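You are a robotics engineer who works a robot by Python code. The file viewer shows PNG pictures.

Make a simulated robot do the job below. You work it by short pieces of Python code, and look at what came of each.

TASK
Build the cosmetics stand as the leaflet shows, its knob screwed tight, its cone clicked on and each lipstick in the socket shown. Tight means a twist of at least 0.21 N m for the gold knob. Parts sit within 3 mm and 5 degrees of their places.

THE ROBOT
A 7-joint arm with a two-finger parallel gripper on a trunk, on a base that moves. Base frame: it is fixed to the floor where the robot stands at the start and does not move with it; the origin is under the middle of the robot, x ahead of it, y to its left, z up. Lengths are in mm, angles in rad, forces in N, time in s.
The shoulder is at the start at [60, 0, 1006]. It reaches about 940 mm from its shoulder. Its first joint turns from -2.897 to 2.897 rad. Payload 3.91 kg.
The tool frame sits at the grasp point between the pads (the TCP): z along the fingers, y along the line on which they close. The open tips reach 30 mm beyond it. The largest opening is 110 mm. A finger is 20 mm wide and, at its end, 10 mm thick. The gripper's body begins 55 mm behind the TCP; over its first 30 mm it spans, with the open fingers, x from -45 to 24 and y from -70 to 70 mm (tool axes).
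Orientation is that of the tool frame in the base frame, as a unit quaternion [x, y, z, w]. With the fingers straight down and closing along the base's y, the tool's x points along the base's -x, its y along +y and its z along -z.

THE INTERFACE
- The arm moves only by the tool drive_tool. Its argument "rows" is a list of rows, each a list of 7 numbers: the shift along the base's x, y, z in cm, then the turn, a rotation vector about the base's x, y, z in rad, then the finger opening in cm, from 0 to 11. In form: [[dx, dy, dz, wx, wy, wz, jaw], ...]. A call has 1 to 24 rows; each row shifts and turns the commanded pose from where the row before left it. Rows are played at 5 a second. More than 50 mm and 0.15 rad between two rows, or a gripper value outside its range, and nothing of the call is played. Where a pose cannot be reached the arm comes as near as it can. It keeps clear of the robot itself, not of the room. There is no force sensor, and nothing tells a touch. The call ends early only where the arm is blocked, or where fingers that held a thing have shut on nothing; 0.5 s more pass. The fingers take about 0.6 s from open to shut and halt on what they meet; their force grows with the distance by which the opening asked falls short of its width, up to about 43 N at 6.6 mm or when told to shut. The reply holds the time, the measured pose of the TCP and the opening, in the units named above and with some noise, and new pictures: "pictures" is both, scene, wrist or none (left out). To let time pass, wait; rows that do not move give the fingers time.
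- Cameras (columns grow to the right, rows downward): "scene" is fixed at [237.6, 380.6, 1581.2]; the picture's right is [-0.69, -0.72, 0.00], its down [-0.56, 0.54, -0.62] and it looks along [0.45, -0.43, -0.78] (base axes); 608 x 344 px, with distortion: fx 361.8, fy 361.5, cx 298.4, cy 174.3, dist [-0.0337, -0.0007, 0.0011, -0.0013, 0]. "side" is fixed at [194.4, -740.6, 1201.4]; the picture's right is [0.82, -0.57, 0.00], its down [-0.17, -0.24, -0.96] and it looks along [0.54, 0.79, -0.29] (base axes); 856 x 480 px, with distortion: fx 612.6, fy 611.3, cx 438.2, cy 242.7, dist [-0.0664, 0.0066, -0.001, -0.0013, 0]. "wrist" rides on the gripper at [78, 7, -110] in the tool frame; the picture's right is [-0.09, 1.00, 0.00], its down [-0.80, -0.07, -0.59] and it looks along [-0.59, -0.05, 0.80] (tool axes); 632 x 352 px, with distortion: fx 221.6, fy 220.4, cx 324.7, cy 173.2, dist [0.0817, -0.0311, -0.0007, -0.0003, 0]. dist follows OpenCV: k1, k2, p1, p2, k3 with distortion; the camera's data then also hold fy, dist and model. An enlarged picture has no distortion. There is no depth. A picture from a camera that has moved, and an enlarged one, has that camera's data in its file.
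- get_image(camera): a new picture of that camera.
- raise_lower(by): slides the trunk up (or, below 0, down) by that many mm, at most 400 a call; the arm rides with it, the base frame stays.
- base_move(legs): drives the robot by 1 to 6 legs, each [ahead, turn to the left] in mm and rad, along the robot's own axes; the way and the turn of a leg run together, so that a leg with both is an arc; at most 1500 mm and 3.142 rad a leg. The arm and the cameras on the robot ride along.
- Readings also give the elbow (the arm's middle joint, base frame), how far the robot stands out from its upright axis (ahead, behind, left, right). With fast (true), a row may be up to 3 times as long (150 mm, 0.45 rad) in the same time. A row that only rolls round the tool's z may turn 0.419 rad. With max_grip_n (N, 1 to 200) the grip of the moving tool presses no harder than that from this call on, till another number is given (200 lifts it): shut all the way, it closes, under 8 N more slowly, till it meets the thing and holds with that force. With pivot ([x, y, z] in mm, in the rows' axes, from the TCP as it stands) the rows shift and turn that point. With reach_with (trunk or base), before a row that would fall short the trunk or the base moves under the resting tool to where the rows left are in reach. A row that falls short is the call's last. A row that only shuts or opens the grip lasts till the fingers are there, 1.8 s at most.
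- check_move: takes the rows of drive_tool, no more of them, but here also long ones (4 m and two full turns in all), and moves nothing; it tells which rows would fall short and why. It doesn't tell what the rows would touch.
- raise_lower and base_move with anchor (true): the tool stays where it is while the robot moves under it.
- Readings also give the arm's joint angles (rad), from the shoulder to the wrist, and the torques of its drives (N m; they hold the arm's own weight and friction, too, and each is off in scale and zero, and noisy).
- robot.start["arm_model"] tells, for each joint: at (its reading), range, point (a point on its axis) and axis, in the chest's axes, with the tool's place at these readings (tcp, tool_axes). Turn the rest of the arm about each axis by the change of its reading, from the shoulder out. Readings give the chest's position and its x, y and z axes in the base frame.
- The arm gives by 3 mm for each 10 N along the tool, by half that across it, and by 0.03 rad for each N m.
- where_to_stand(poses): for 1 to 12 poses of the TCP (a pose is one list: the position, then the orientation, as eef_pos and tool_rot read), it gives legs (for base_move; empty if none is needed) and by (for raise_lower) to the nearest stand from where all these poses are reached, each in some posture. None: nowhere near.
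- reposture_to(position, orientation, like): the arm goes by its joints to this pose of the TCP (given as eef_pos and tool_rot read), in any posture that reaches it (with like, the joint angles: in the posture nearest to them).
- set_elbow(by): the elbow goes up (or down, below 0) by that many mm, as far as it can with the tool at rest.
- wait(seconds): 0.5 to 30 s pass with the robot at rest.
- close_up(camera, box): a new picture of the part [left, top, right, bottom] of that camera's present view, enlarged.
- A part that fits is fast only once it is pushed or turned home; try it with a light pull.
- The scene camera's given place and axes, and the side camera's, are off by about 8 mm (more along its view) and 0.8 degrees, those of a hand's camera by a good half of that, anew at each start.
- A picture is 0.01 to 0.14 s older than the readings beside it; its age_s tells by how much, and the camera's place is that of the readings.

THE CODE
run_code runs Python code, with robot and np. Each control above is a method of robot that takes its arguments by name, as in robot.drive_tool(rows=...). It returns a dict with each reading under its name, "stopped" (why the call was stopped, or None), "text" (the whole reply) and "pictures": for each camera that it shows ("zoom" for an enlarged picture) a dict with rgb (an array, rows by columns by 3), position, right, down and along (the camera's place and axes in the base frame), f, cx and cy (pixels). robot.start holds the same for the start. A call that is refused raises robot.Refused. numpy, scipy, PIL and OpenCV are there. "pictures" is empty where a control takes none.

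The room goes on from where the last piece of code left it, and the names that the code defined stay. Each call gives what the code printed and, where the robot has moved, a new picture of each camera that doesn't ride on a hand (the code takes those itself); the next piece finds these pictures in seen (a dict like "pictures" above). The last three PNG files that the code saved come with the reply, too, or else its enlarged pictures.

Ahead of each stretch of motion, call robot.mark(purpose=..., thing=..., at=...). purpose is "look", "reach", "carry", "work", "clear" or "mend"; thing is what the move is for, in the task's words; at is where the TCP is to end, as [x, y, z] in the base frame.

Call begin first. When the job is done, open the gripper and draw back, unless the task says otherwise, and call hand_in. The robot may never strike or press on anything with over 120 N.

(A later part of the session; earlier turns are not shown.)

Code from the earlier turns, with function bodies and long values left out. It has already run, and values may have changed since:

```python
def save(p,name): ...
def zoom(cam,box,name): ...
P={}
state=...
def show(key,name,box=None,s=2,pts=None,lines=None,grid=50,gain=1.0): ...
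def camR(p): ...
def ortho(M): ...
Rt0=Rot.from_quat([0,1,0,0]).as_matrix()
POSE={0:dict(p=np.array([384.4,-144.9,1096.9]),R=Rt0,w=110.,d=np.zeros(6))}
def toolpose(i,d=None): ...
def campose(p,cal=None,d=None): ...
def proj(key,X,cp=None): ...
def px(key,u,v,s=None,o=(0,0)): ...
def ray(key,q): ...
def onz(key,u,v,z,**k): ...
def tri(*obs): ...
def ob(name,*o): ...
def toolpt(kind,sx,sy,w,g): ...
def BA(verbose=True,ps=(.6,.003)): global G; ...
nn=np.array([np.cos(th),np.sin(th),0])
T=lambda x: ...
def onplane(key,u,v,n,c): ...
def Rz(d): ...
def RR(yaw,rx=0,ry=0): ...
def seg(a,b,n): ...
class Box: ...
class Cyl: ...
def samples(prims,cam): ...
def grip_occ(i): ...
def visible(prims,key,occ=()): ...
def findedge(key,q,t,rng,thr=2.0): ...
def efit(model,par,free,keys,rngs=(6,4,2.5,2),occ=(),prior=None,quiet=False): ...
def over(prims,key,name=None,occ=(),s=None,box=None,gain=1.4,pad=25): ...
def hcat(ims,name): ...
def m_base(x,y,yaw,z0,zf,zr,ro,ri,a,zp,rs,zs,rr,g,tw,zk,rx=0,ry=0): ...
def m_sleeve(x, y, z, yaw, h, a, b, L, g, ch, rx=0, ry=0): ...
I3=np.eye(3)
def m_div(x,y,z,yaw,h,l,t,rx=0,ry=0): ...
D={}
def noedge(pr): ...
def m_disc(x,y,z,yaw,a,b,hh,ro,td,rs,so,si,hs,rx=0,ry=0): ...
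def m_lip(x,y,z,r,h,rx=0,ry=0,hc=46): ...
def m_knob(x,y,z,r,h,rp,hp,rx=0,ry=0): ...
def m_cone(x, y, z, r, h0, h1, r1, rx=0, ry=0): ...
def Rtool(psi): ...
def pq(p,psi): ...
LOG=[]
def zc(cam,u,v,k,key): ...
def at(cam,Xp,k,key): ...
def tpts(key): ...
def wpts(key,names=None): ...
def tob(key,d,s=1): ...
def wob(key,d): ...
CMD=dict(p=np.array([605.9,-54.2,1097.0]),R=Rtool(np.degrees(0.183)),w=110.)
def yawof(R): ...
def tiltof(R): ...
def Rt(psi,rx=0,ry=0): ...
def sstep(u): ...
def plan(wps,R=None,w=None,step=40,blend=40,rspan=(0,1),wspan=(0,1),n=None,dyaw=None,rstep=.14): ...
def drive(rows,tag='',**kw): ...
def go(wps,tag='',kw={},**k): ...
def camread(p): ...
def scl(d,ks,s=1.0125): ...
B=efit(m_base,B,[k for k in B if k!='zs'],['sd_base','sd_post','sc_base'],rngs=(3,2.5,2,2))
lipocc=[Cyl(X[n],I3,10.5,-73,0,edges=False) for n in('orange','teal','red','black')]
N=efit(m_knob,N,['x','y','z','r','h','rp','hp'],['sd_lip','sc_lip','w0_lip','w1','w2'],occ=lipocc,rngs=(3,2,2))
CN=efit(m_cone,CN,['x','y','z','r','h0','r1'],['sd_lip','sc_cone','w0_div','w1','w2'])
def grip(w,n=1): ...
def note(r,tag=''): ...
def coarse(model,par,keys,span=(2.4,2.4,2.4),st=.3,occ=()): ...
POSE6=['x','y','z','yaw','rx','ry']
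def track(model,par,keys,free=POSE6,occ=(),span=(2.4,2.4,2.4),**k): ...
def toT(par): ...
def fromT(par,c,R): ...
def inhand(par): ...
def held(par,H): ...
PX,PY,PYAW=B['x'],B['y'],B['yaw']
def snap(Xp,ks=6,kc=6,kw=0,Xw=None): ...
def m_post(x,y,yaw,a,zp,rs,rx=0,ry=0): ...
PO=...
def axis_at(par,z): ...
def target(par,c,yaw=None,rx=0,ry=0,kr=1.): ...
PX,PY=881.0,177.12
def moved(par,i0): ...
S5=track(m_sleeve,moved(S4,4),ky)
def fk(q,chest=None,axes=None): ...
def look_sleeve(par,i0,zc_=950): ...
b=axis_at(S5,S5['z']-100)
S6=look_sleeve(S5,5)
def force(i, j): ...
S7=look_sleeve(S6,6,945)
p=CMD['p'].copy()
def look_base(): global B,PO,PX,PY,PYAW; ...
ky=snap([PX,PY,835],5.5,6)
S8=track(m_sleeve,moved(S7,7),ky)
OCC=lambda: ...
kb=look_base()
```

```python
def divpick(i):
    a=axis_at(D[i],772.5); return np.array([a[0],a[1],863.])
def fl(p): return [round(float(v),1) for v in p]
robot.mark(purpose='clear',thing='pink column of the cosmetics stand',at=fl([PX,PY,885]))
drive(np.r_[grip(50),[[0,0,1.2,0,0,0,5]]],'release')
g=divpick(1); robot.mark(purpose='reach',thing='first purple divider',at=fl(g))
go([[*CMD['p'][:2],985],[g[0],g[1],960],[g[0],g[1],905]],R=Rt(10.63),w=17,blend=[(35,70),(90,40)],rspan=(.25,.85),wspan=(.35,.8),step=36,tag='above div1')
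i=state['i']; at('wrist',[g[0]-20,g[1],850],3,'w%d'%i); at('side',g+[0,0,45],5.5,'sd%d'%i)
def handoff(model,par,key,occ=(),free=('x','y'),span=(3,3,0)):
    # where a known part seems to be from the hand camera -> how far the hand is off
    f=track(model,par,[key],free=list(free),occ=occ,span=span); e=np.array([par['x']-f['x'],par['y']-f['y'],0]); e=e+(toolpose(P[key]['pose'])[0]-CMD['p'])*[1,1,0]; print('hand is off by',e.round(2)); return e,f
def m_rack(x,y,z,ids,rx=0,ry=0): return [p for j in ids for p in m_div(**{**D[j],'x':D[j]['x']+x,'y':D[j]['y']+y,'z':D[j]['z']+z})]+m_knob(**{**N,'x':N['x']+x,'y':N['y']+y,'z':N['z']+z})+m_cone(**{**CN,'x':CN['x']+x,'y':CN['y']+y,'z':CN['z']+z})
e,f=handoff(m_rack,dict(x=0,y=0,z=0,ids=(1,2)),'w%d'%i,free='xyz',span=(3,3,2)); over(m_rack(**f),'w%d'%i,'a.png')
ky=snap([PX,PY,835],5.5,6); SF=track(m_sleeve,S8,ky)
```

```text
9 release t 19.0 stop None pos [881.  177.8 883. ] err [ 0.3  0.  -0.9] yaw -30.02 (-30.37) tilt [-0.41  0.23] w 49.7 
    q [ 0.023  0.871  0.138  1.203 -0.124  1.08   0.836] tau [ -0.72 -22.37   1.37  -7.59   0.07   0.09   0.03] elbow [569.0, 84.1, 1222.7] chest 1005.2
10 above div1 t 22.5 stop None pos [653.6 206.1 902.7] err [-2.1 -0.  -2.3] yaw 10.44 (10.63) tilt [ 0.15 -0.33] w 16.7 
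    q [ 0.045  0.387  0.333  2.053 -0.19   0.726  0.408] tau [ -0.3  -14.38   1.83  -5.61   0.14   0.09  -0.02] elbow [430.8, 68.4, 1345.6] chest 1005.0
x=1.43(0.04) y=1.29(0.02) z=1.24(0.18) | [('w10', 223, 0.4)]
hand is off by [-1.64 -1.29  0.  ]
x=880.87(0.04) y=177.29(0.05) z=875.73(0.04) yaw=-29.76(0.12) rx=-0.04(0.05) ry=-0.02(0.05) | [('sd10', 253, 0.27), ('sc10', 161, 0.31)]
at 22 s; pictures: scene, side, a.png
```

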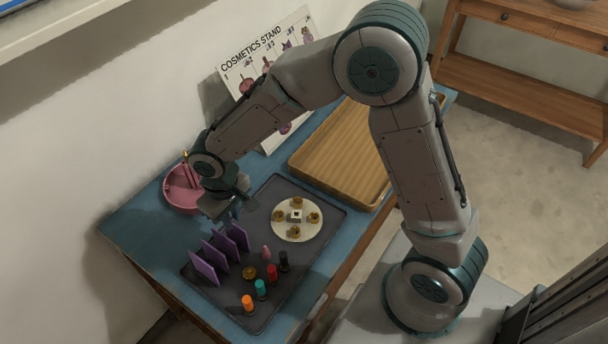

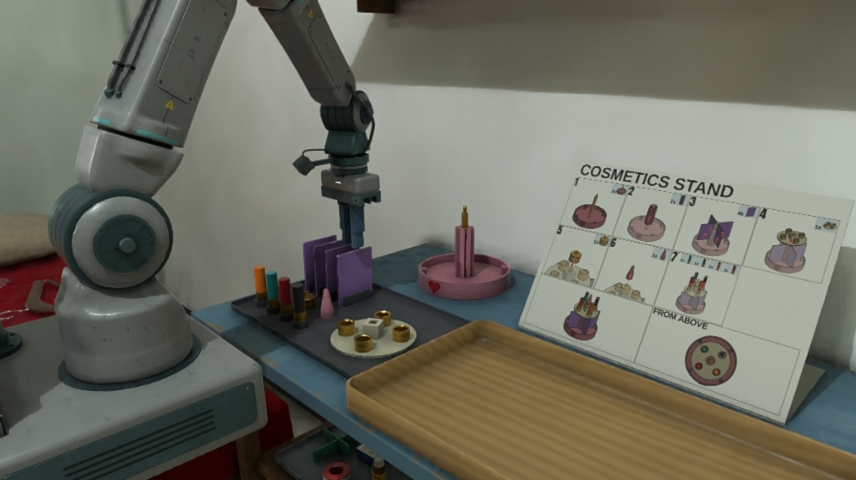

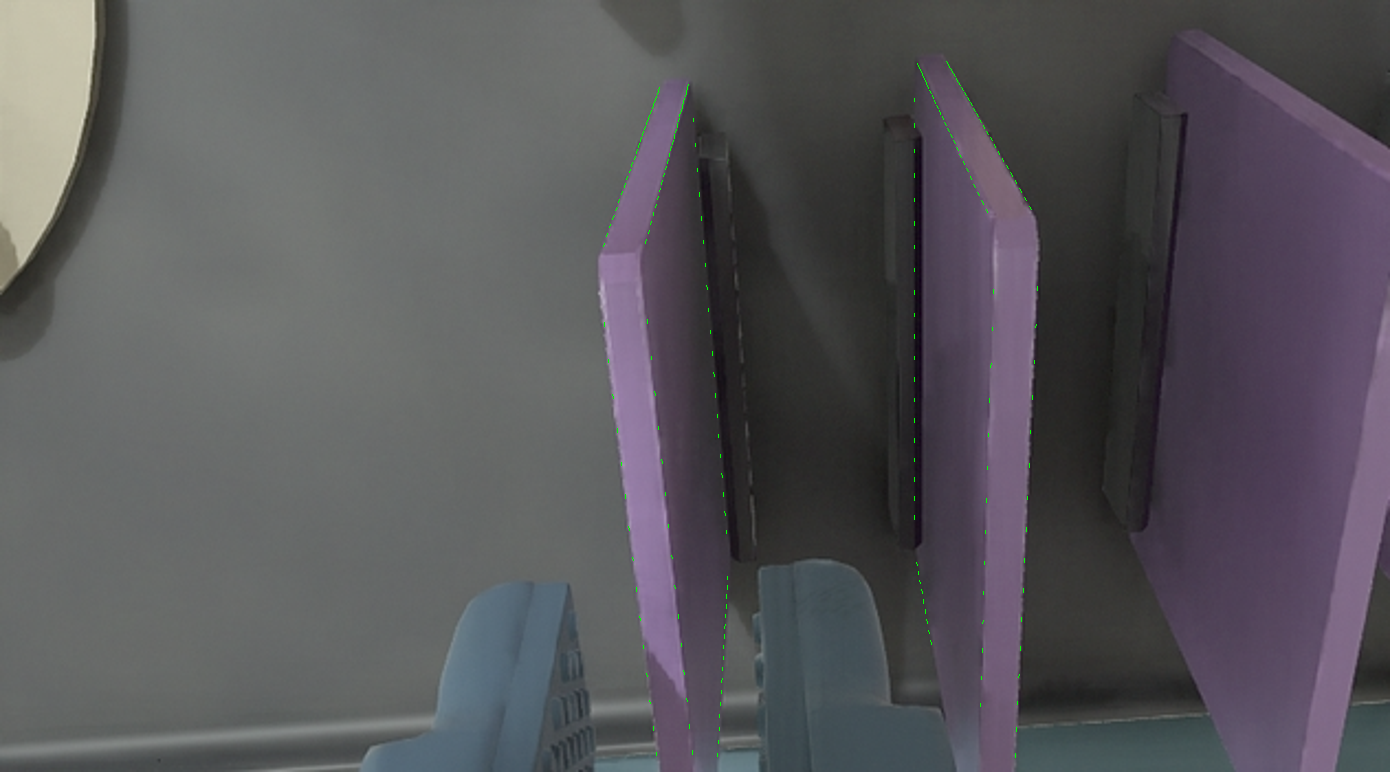

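```python
def U(a): return np.array([np.cos(np.radians(a)),np.sin(np.radians(a)),0])
def slot(a,r,z): return np.array([PX-.1,PY+.08,z])+r*U(a)
def m_div(x,y,z,yaw,h,l,t,rx=0,ry=0):
    R=RR(yaw,rx,ry); return [Box([x,y,z],R,[-l/2,-t/2,-h],[l/2,t/2,0],n=(30,0,40))]
drive(np.r_[plan([g+[.3,.6,0]],step=14),grip(17),grip(0)],'grip div1',max_grip_n=30)
assert 1<state['w']<6
DV=dict(x=0,y=0,z=0,yaw=0,h=98.4,l=74.5,t=4.0,rx=0,ry=0); HD=(np.zeros(3),Rt0.T)
aA=PYAW; robot.mark(purpose='carry',thing='first purple divider',at=fl(slot(aA,47.8,874)))
rows=plan([[*CMD['p'][:2],995],[880,246,995],slot(aA,49,984)],R=Rt(aA),blend=[(80,90),(60,25)],rspan=(.22,.8),step=34)
print(len(rows),robot.check_move(rows=rows.tolist())['text']); drive(rows,'div1 over slot')
PLACED=[]
def OCC(): return noedge(m_sleeve(**SF)+[p for d in PLACED for p in m_div(**d)])
def look_div(par,a,wrist=True,span=(3.3,3.3,3.3)):
    c=np.array([par['x'],par['y'],par['z']-58]); ky=snap(c,6,6); occ=OCC()+noedge(m_post(**PO))
    d=track(m_div,par,ky,occ=occ,span=span); c,R=toT(d); u=U(a); v=U(a+90); s=np.sign(R[:,0]@u); o=slot(a,0,0)
    for nm,l in(('inner foot',[-s*37.25,0,-98.4]),('outer foot',[s*37.25,0,-98.4]),('top',[0,0,0])):
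        q=c+R@l-o; print('  %s r=%.2f lat=%.2f z=%.2f'%(nm,q@u,q@v,q[2]))
    hcat([over(m_div(**d),ky[0],box='auto',s=1.8,occ=occ,pad=60),over(m_div(**d),ky[1],box='auto',s=2.5,occ=occ,pad=60)],'a.png')
    if wrist: k='w%d'%state['i']; at('wrist',c-[0,0,80],2.6,k); show(k,'b.png',s=1.8,gain=1.4,grid=0)
    return d
d=look_div(held(DV,HD),aA)
```

```text
11 grip div1 t 25.1 stop None pos [654.7 207.1 862.6] err [-1.3  0.4 -0.4] yaw 10.55 (10.63) tilt [-0.1  -0.12] w 3.1 
    q [ 0.037  0.473  0.337  2.072 -0.262  0.635  0.476] tau [ -1.94 -14.49   2.94  -5.     0.5    0.01   0.09] elbow [458.5, 72.7, 1327.4] chest 1004.8
17 every row is in reach
12 div1 over slot t 29.0 stop None pos [906.1 219.2 981.5] err [ 0.5 -0.3 -2.5] yaw 59.59 (59.70) tilt [-0.2  -0.11] w 3.1 
    q [ 0.073  0.941  0.456  0.836 -0.37   1.428 -0.595] tau [  0.14 -24.11   2.98  -7.38   0.    -0.08   0.05] elbow [580.8, 82.9, 1206.0] chest 1004.8
x=906.58(0.06) y=220.49(0.06) z=982.05(0.06) yaw=59.65(0.04) rx=-0.35(0.07) ry=0.15(0.06) | [('sd12', 106, 0.19), ('sc12', 161, 0.32)]
  inner foot r=12.44 lat=-0.39 z=883.89
  outer foot r=86.94 lat=-0.46 z=883.40
  top r=50.33 lat=-0.34 z=982.05
at 29 s; pictures: scene, side, a.png, b.png
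```

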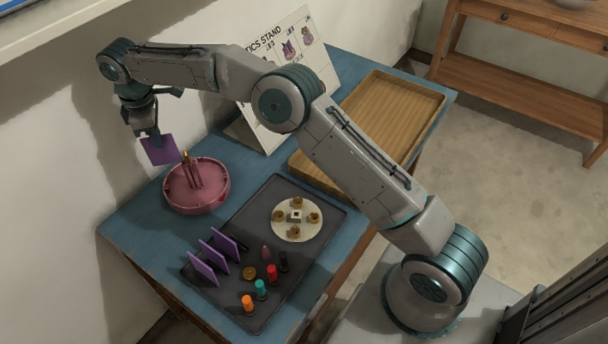

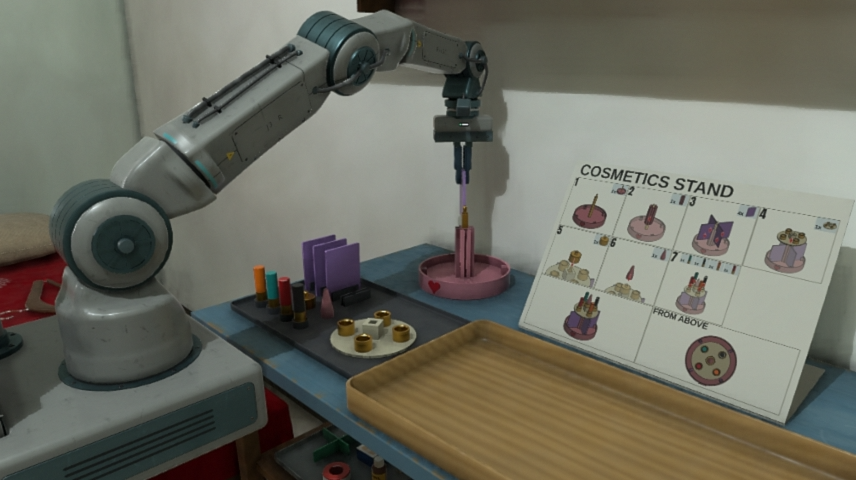

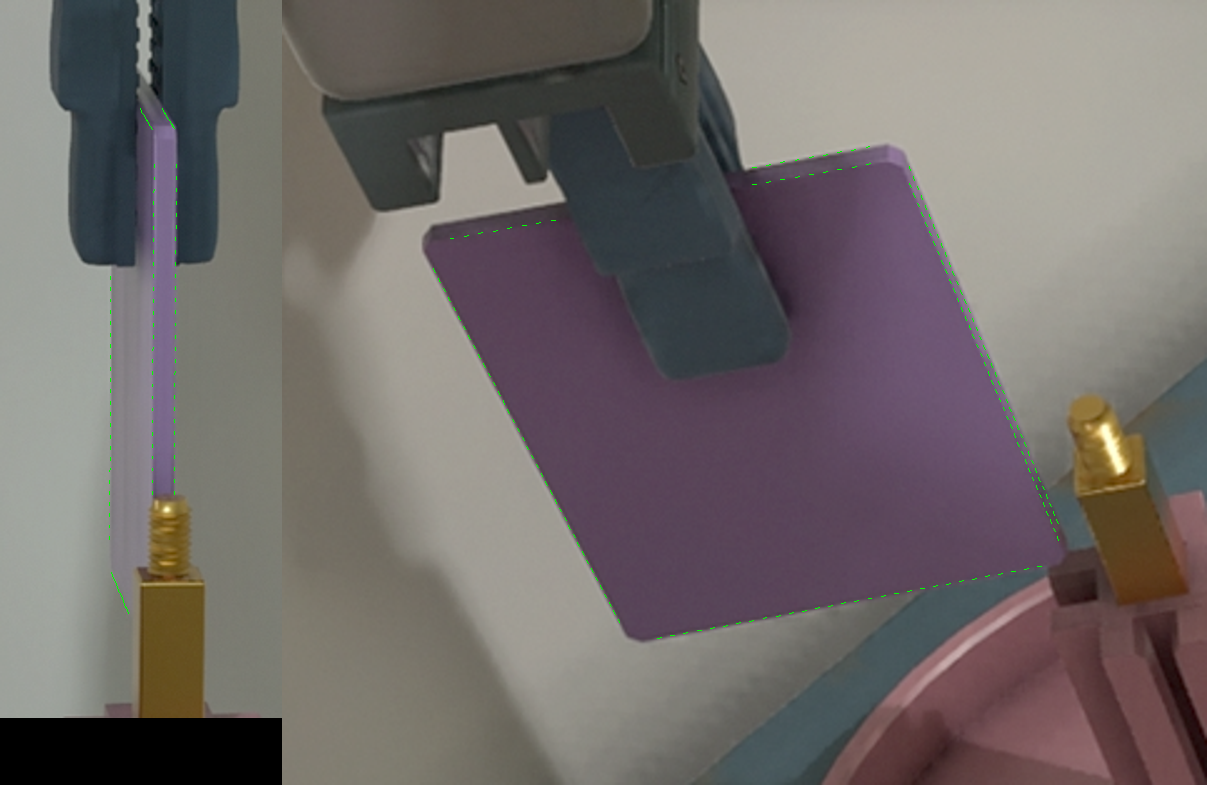

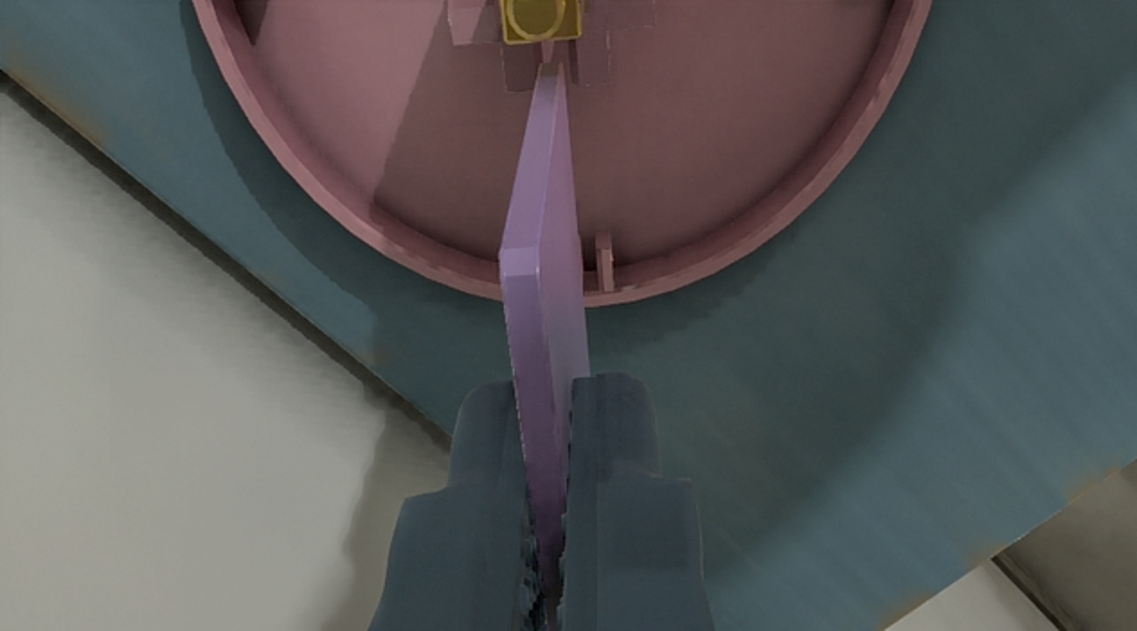

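```python
def div_enter(d,a,zf=869):
    i0=state['i']; yaw=a+180*round((d['yaw']-a)/180)
    p,R=target(d,slot(a,48.4,zf+98.4),yaw,kr=.7); p0=CMD['p'].copy(); p[:2]=p0[:2]+(p-p0)[:2]*.7
    mid=np.r_[p[:2],p[2]+(878-zf)]
    go([mid,p],R=R,rspan=(0,.4),step=3.5,blend=2,tag='enter'); print('force',force(state['i'],i0))
    return look_div(moved(d,i0),a,wrist=False)
d=div_enter(d,aA)
```

```text
13 enter t 30.9 stop None pos [905.4 220.2 969.3] err [ 0.7  1.7 -0. ] yaw 59.75 (59.73) tilt [ 0.06 -0.1 ] w 3.1 
    q [ 0.082  0.939  0.456  0.876 -0.368  1.388 -0.59 ] tau [ -0.61 -23.49   3.84  -7.25   0.32   0.17   0.01] elbow [584.4, 81.6, 1202.0] chest 1004.8
force [ 1.7 -0.9 -0.2]
x=904.59(0.06) y=219.90(0.07) z=968.86(0.06) yaw=59.69(0.05) rx=-0.35(0.06) ry=-0.11(0.06) | [('sd13', 99, 0.23), ('sc13', 164, 0.31)]
  inner foot r=11.15 lat=0.62 z=870.63
  outer foot r=85.65 lat=0.60 z=870.30
  top r=48.82 lat=1.08 z=968.86
at 31 s; pictures: scene, side, a.png
```

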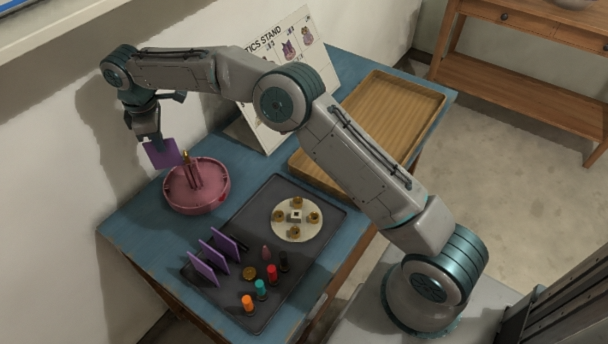

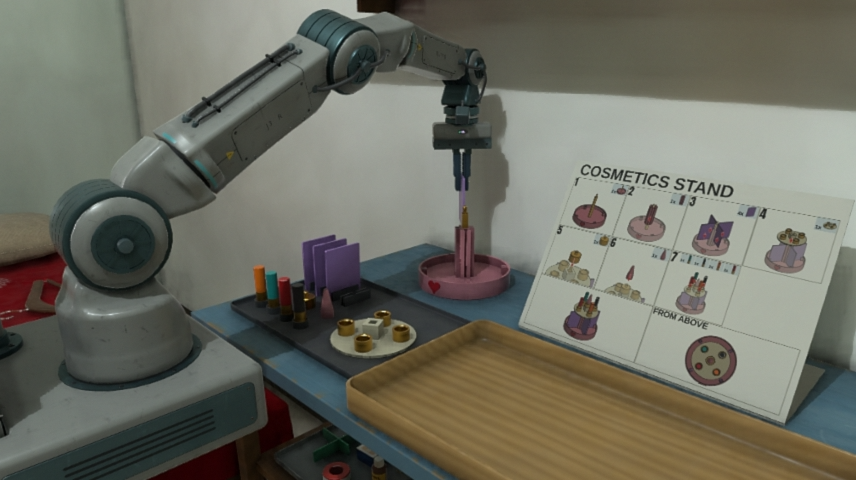

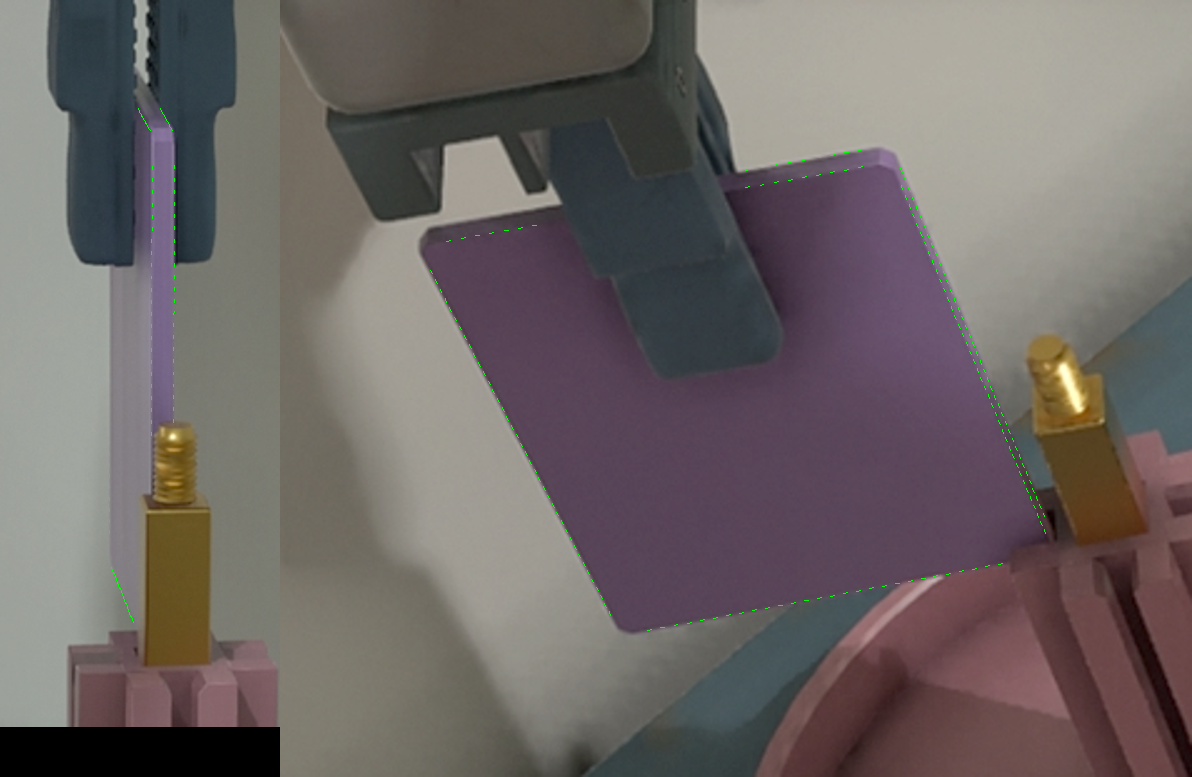

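```python
def div_slide(d,a,zf=789.5):
    i0=state['i']; c=axis_at(d,d['z']-50); e=(slot(a,48.3,0)-c)*[1,1,0]*.8; p=CMD['p']+e; dz=zf+98.4-d['z']
    go([p+[0,0,-8],p+[0,0,dz]],step=14,blend=3,tag='slide'); print('force',force(state['i'],i0))
    return look_div(moved(d,i0),a,wrist=False,span=(2.4,2.4,5))
d=div_slide(d,aA)
```

```text
14 slide t 32.9 stop None pos [905.1 218.2 886.9] err [-0.1  0.3 -1.5] yaw 59.75 (59.73) tilt [0.2  0.11] w 3.1 
    q [ 0.11   1.009  0.466  0.991 -0.412  1.222 -0.557] tau [ -1.11 -23.76   3.68  -7.33  -0.05  -0.07  -0.02] elbow [597.6, 70.4, 1181.3] chest 1006.9
force [-1.5  0.1  0.5]
x=900.81(0.37) y=218.44(0.11) z=892.20(0.41) yaw=59.69(0.26) rx=0.07(0.08) ry=0.24(0.10) | [('sd14', 7, 0.16), ('sc14', 94, 0.1)]
  inner foot r=8.30 lat=4.02 z=793.84
  outer foot r=82.80 lat=4.01 z=793.77
  top r=45.65 lat=3.61 z=892.20
at 33 s; pictures: scene, side, a.png
```

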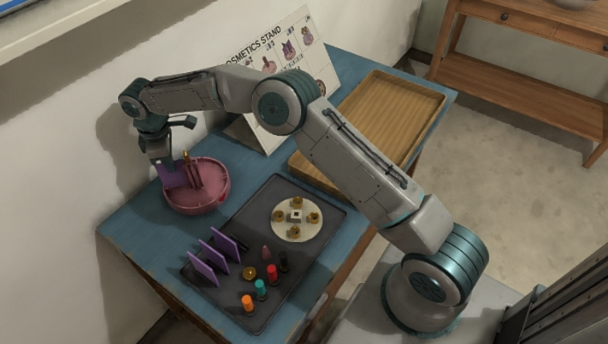

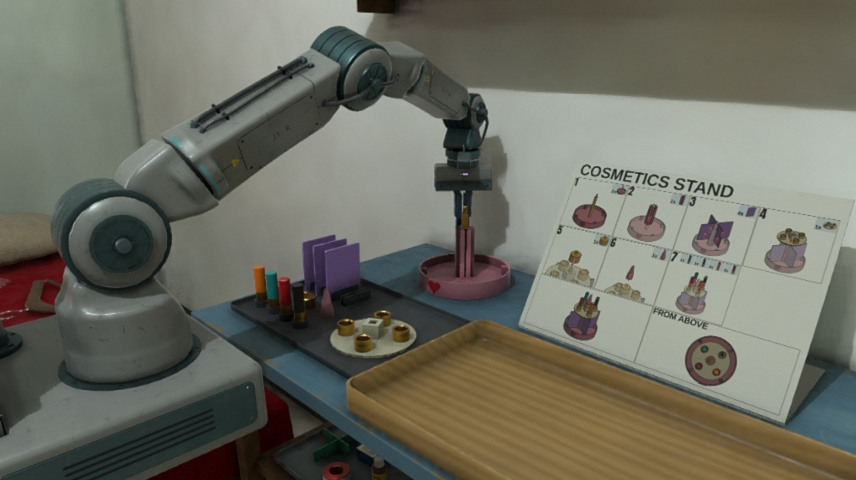

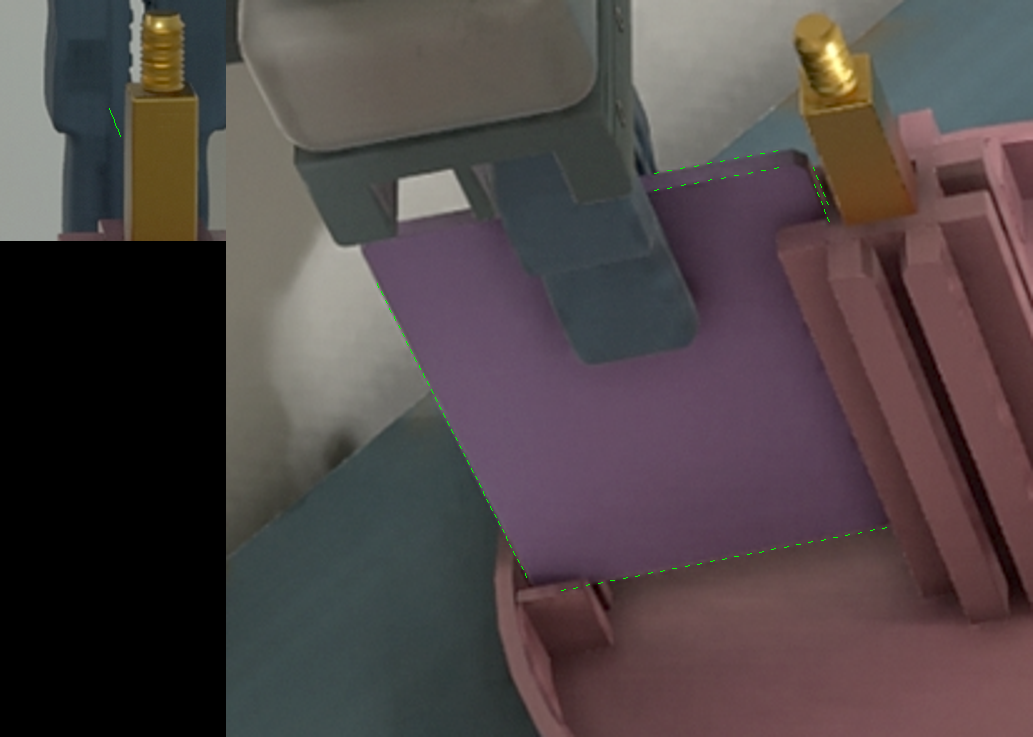

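```python
NAME={1:'first',2:'second',3:'third',4:'fourth'}
def div_seat(dz):
    i0=state['i']; go([CMD['p']+[0,0,dz]],step=6,tag='seat'); f=force(state['i'],i0); print('force',f); return f
def check_div(a):
    s=slot(a,48.3,874); par={**DV,'x':s[0],'y':s[1],'z':s[2],'yaw':a}; ky=snap(s-[0,0,45],6,6); occ=OCC()+noedge(m_post(**PO))+[Cyl([PX,PY,0],I3,90.3,762,794,edges=False,ri=87)]
    m=lambda r,z,tl: m_div(**{**par,'x':slot(a,r,z)[0],'y':slot(a,r,z)[1],'z':z,'rx':tl*U(a+90)[0],'ry':tl*U(a+90)[1]})
    f=efit(m,dict(r=48.3,z=874,tl=0),['r','z','tl'],ky,occ=occ)
    show(ky[1],'b.png',s=1.8,gain=1.4,grid=0); return par,f
def to_next_div(j,psi=10.63):
    robot.mark(purpose='clear',thing=NAME[j-1]+' purple divider',at=fl(CMD['p']+[0,0,12]))
    drive(np.r_[grip(17),[[0,0,1.2,0,0,0,1.7]]],'release')
    g=divpick(j); robot.mark(purpose='reach',thing=NAME[j]+' purple divider',at=fl(g))
    go([[*CMD['p'][:2],980],[g[0],g[1],955],[g[0],g[1],905]],R=Rt(psi),w=17,blend=[(35,50),(90,40)],rspan=(.25,.85),step=36,tag='above div%d'%j)
    i=state['i']; at('wrist',[g[0]-20,g[1],850],3,'w%d'%i)
    e,f=handoff(m_rack,dict(x=0,y=0,z=0,ids=tuple(range(j,min(j+2,5)))),'w%d'%i,free='xyz',span=(3,3,2)); over(m_rack(**f),'w%d'%i,'a.png',s=1.6)
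    return g,e
div_seat(-14.2); par,f=check_div(aA)
assert abs(f['z']-874)<1.2
PLACED.append(par); g,e=to_next_div(2)
```

```text
15 seat t 34.0 stop None pos [906.5 218.9 875.2] err [1.3 1.  1. ] yaw 59.75 (59.73) tilt [0.04 0.16] w 3.1 
    q [ 0.106  1.023  0.459  1.002 -0.415  1.196 -0.553] tau [ -0.33 -23.34   3.83  -7.11   0.08   0.    -0.01] elbow [598.8, 72.0, 1175.5] chest 1006.8
force [0.4 0.2 0.3]
r=48.25(0.11) z=874.25(0.10) tl=0.09(0.12) | [('sc15', 71, 0.18)]
16 release t 35.0 stop None pos [905.  218.3 885. ] err [-0.2  0.4 -1.2] yaw 59.75 (59.73) tilt [0.2  0.11] w 17.1 
    q [ 0.106  1.012  0.461  0.993 -0.41   1.215 -0.557] tau [ -0.66 -24.11   3.72  -7.29   0.1    0.06  -0.03] elbow [597.3, 72.9, 1180.1] chest 1006.8
17 above div2 t 38.8 stop None pos [647.4 241.7 905.4] err [-1.6  0.2  0.4] yaw 10.44 (10.63) tilt [ 0.01 -0.11] w 17.1 
    q [-0.016  0.41   0.363  2.014 -0.213  0.75   0.508] tau [ -0.77 -14.08   1.44  -6.1    0.13  -0.06   0.04] elbow [435.7, 77.8, 1339.0] chest 1006.4
x=1.48(0.05) y=0.43(0.01) z=-1.35(0.21) | [('w17', 253, 0.19)]
hand is off by [-1.65 -0.42  0.  ]
at 39 s; pictures: scene, side, b.png, a.png
```

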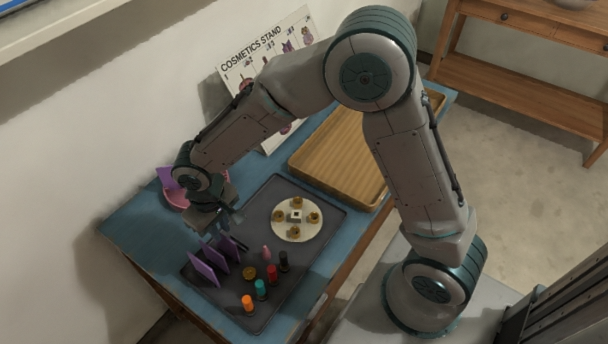

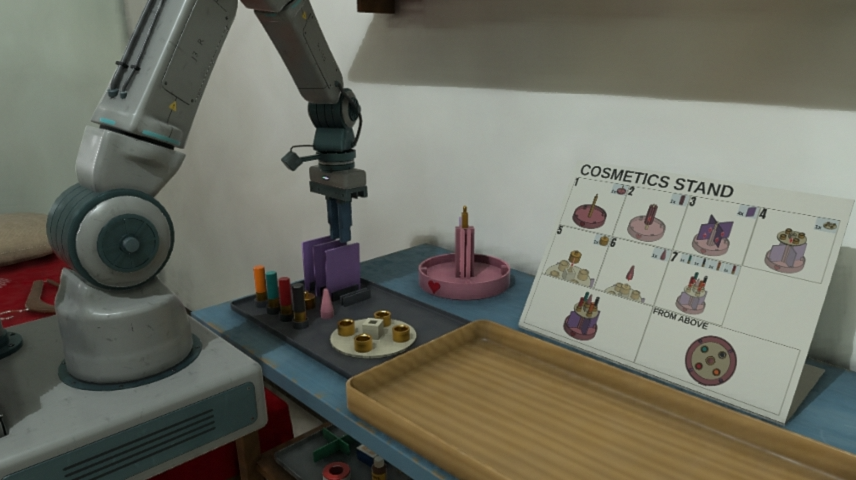

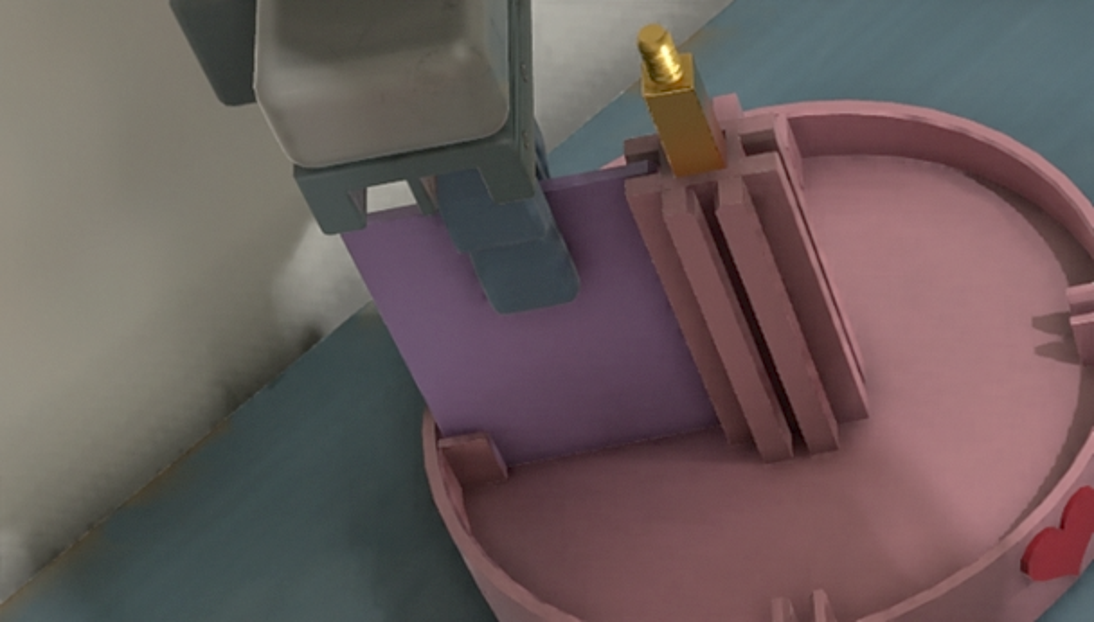

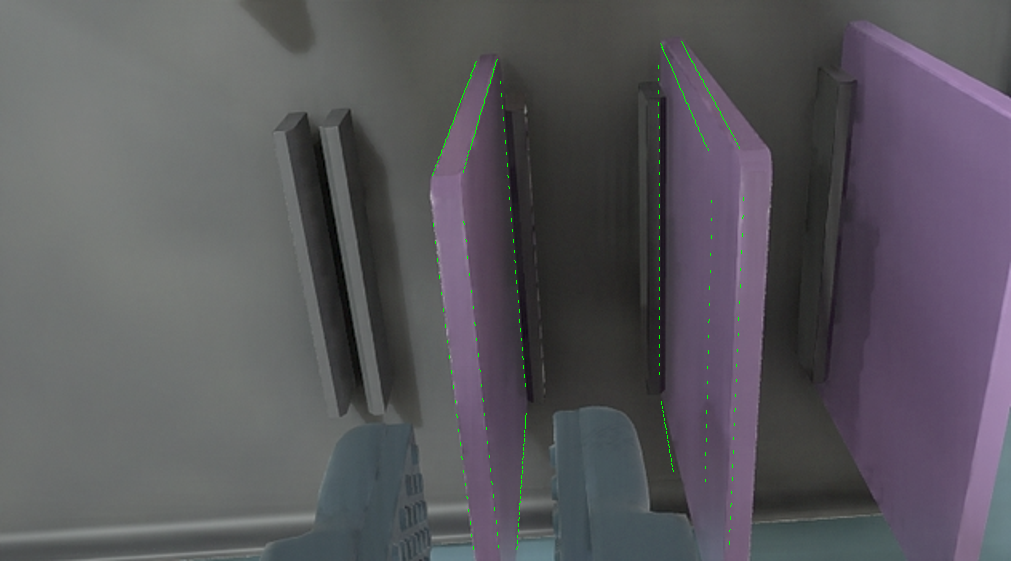

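```python
def div_fetch(j,g,a,psi,via,rspan=(.22,.8)):
    drive(np.r_[plan([g],step=14),grip(17),grip(0)],'grip div%d'%j,max_grip_n=30)
    assert 1<state['w']<6
    robot.mark(purpose='carry',thing=NAME[j]+' purple divider',at=fl(slot(a,48.3,874)))
    rows=plan([[*CMD['p'][:2],995]]+via+[slot(a,48.8,984)],R=Rt(psi),blend=[(45,70),(60,25)],rspan=rspan,step=34)
    t=robot.check_move(rows=rows.tolist())['text']; assert 'every row' in t,t
    drive(rows,'div%d over slot'%j); return look_div(held(DV,HD),a)
aD=PYAW-90
d=div_fetch(2,g+[.3,-.2,0],aD,aD,[[902,112,995]],rspan=(.3,.8))
```

```text
18 grip div2 t 41.4 stop None pos [651.2 239.4 861.5] err [ 1.9 -1.9 -1.5] yaw 10.44 (10.63) tilt [ 0. -0.] w 3.1 
    q [-0.047  0.492  0.325  2.037 -0.257  0.649  0.541] tau [ -0.65 -15.     1.79  -5.2    0.01  -0.08   0.01] elbow [465.3, 86.4, 1321.2] chest 1006.4
19 div2 over slot t 45.2 stop None pos [924.2 153.8 984.2] err [1.2 1.2 0.2] yaw -30.27 (-30.30) tilt [-0.05  0.25] w 3.1 
    q [ 0.047  0.92   0.126  0.81  -0.101  1.419  0.756] tau [ -0.42 -24.07   1.26  -7.7    0.12  -0.06  -0.02] elbow [582.4, 77.4, 1206.6] chest 1006.4
x=922.63(0.07) y=153.02(0.07) z=984.62(0.04) yaw=-30.55(0.09) rx=-0.13(0.05) ry=0.22(0.05) | [('sd19', 176, 0.42), ('sc19', 116, 0.21)]
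  inner foot r=10.78 lat=-0.04 z=886.30
  outer foot r=85.27 lat=-0.37 z=886.14
  top r=48.23 lat=0.18 z=984.62
at 45 s; pictures: scene, side, a.png, b.png
```

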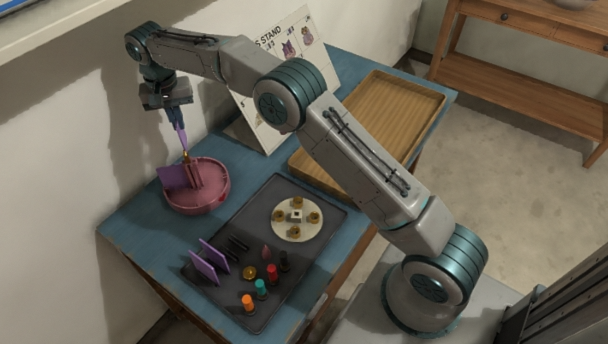

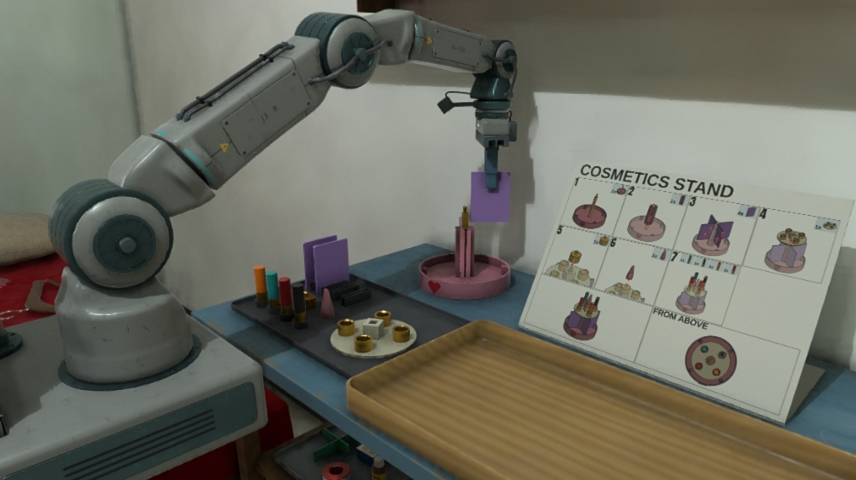

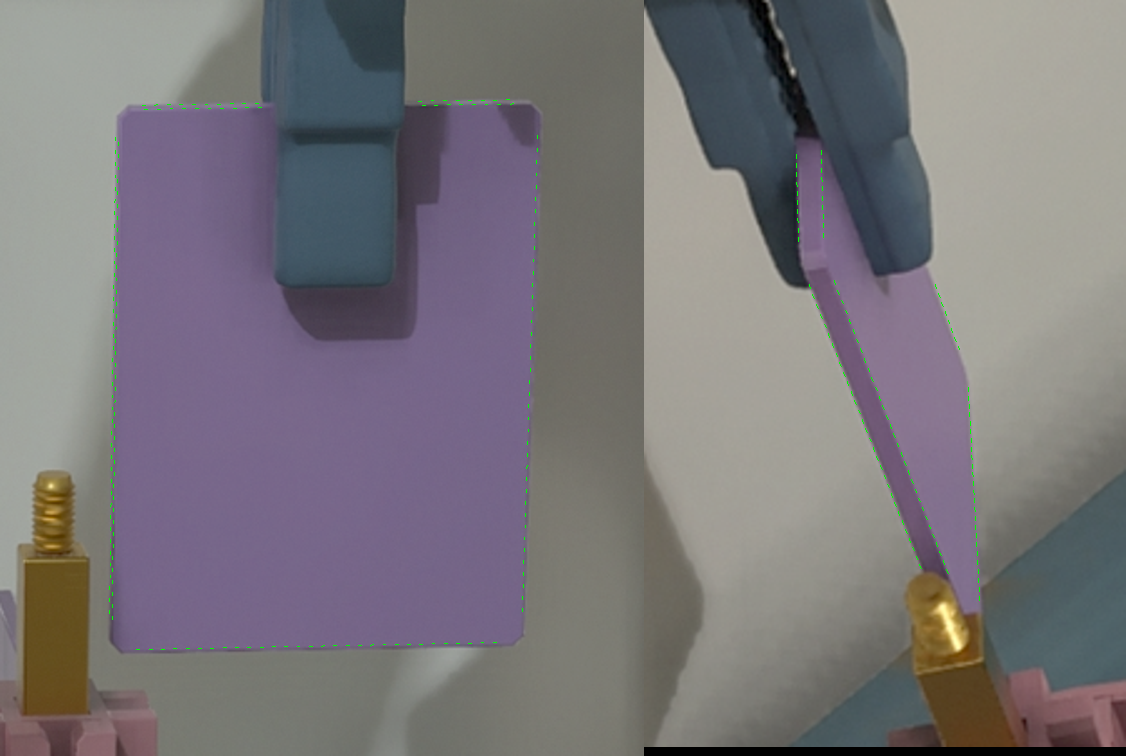

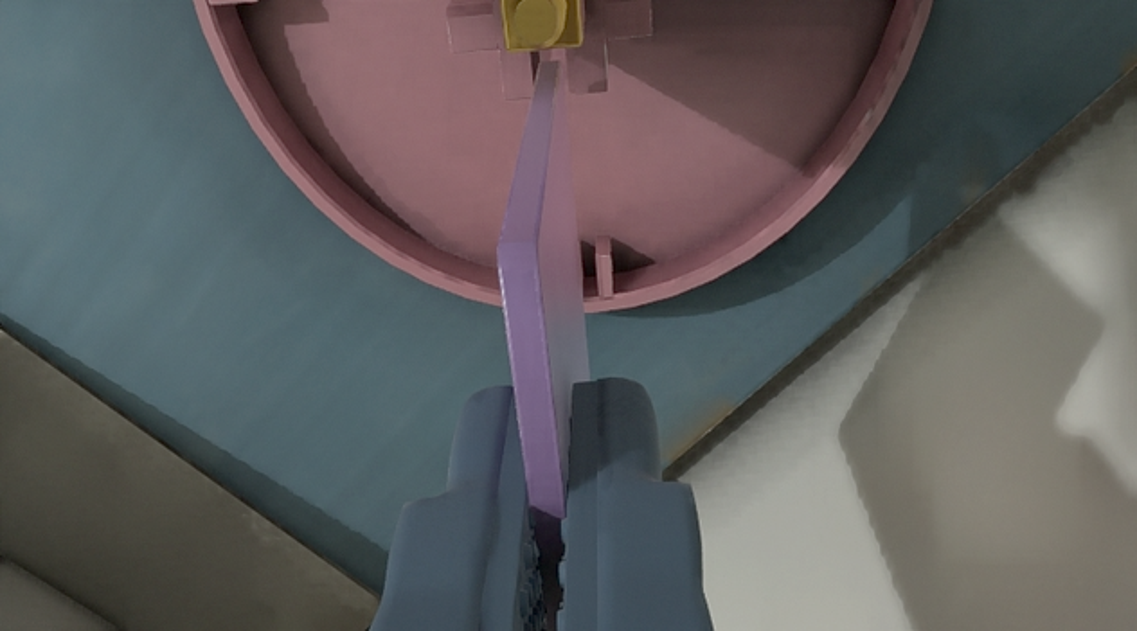

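```python
d=div_enter(d,aD)
assert d['z']-98.4<871.5 and force(state['i'],state['i']-1)[2]<5
d=div_slide(d,aD)
```

```text
20 enter t 47.0 stop None pos [924.7 152.9 967.6] err [1.6 0.5 0.8] yaw -30.27 (-30.13) tilt [0.06 0.22] w 3.1 
    q [ 0.049  0.922  0.124  0.855 -0.101  1.372  0.756] tau [ -0.31 -24.18   1.07  -7.73   0.03  -0.1   -0.01] elbow [581.4, 76.7, 1208.0] chest 1006.4
force [-0.3  0.3 -0. ]
x=922.24(0.07) y=152.80(0.07) z=968.17(0.04) yaw=-30.45(0.10) rx=-0.10(0.05) ry=0.22(0.06) | [('sd20', 176, 0.44), ('sc20', 104, 0.23)]
  inner foot r=10.53 lat=-0.44 z=869.86
  outer foot r=85.02 lat=-0.63 z=869.68
  top r=48.01 lat=-0.21 z=968.17
21 slide t 49.2 stop None pos [923.4 152.8 886.7] err [-0.1  0.3  0.2] yaw -30.13 (-30.13) tilt [ 0.19 -0.17] w 3.1 
    q [ 0.068  0.976  0.147  0.986 -0.127  1.183  0.773] tau [ -0.04 -24.59   1.09  -7.57  -0.01   0.07   0.04] elbow [593.7, 74.0, 1190.0] chest 1006.4
force [ 0.8  0.4 -0.5]
x=922.16(0.11) y=152.49(0.08) z=887.11(0.05) yaw=-29.19(0.23) rx=-0.23(0.09) ry=0.50(0.12) | [('sd21', 106, 0.28), ('sc21', 15, 0.18)]
  inner foot r=10.32 lat=-2.01 z=788.93
  outer foot r=84.81 lat=-0.57 z=788.51
  top r=48.10 lat=-0.52 z=887.11
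at 49 s; pictures: scene, side, a.png
```

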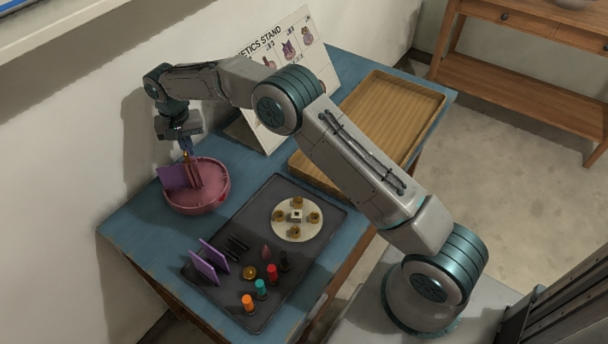

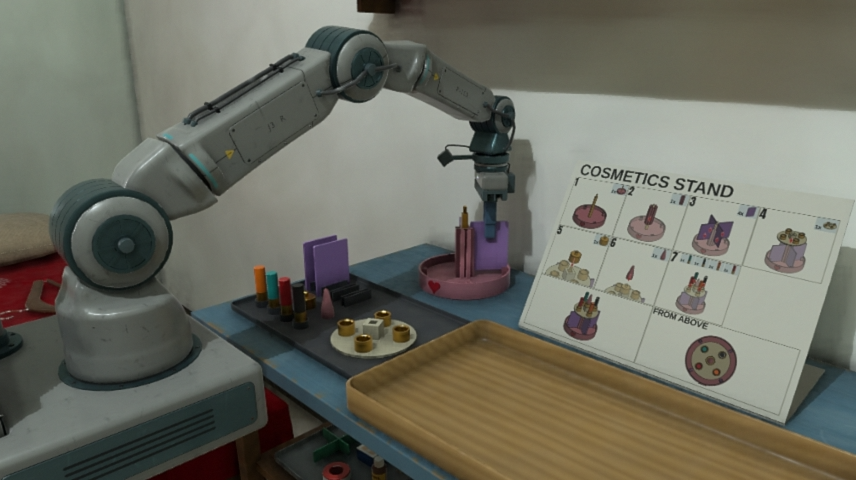

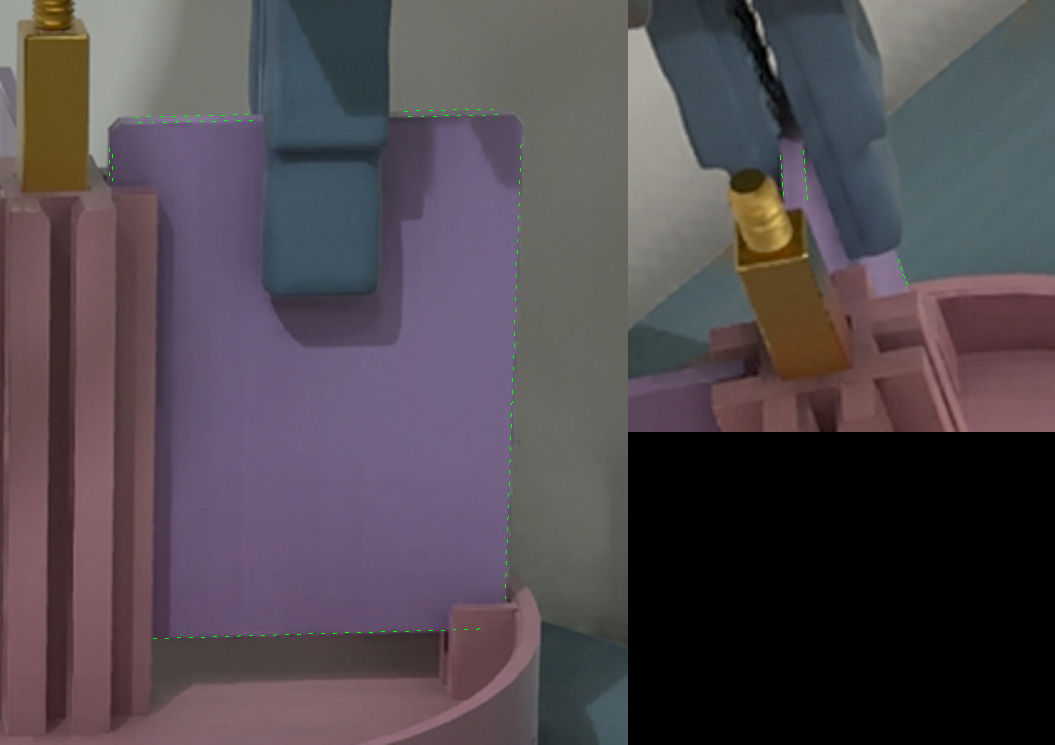

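```python
div_seat(-13.3); par,f=check_div(aD)
assert abs(f['z']-874)<1.2
PLACED.append(par)
def refit_rack(ids):
    at('side',[640,290,820],6,'t1'); at('scene',[640,290,820],6,'t2')
    for i in ids:
        occ=[p for j in ids if j!=i for p in noedge(m_div(**{**D[j],'t':12}))]+lipocc+[Box([D[j]['x'],D[j]['y']+2,765],Rz(10.85),[-30,-9,0],[30,9,17],edges=False) for j in D]
        b=axis_at(D[i],772.5); best=None
        for ln in(1.8,0,-1.8):
            c=b+RR(0,ln*nn[0],ln*nn[1])@[0,0,90.55]; q=efit(m_div,{**D[i],'x':c[0],'y':c[1],'z':c[2],'rx':ln*nn[0],'ry':ln*nn[1]},POSE6,['t1','t2'],occ=occ,rngs=(4,3,2),quiet=True)
            sc=0
            for k in('t1','t2'):
                v,qq,t=visible(m_div(**q),k,occ); e,n,ok,w=findedge(k,qq[v],t[v],2); sc+=(ok*w).sum()
            if best is None or sc>best[0]: best=(sc,q)
        D[i]=best[1]; print(i,{k:round(D[i][k],2) for k in POSE6},axis_at(D[i],772.5)-b)
refit_rack((3,4))
g,e=to_next_div(3)
```

```text
22 seat t 50.2 stop None pos [922.8 154.5 872.3] err [-0.7  2.  -0.9] yaw -30.27 (-30.13) tilt [ 0.38 -0.34] w 3.1 
    q [ 0.068  0.988  0.145  0.998 -0.127  1.154  0.775] tau [  0.3  -22.51   1.01  -6.22   0.05   0.57  -0.02] elbow [594.9, 69.9, 1184.0] chest 1006.5
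force [2.3 0.5 2.2]
r=48.82(0.09) z=874.25(0.05) tl=0.33(0.10) | [('sd22', 84, 0.33), ('sc22', 2, 1.3)]
3 {'x': 642.98, 'y': 275.65, 'z': 863.09, 'yaw': 10.36, 'rx': -0.08, 'ry': 0.11} [ 0.513 -1.345  0.   ]
4 {'x': 636.75, 'y': 308.84, 'z': 863.06, 'yaw': 10.49, 'rx': 1.44, 'ry': 0.39} [ 0.428 -1.106  0.   ]
23 release t 51.2 stop None pos [922.9 151.8 884.5] err [-0.6 -0.7 -0.7] yaw -30.27 (-30.13) tilt [-0.03 -0.11] w 16.9 
    q [ 0.065  0.981  0.141  0.981 -0.127  1.187  0.775] tau [ -0.63 -24.14   1.44  -7.85   0.1    0.04   0.  ] elbow [592.9, 74.5, 1186.9] chest 1006.4
24 above div3 t 54.5 stop None pos [641.7 275.8 904.3] err [-1.1  0.3 -0.7] yaw 10.67 (10.63) tilt [0.11 0.01] w 16.9 
    q [-0.096  0.436  0.358  1.972 -0.215  0.768  0.578] tau [ -0.04 -15.42   2.12  -6.2    0.12   0.01  -0.02] elbow [440.6, 95.9, 1339.6] chest 1006.5
x=1.44(0.03) y=-0.13(0.01) z=-0.66(0.14) | [('w24', 351, 0.24)]
hand is off by [-1.55  0.15  0.  ]
at 54 s; pictures: scene, side, b.png, a.png
```

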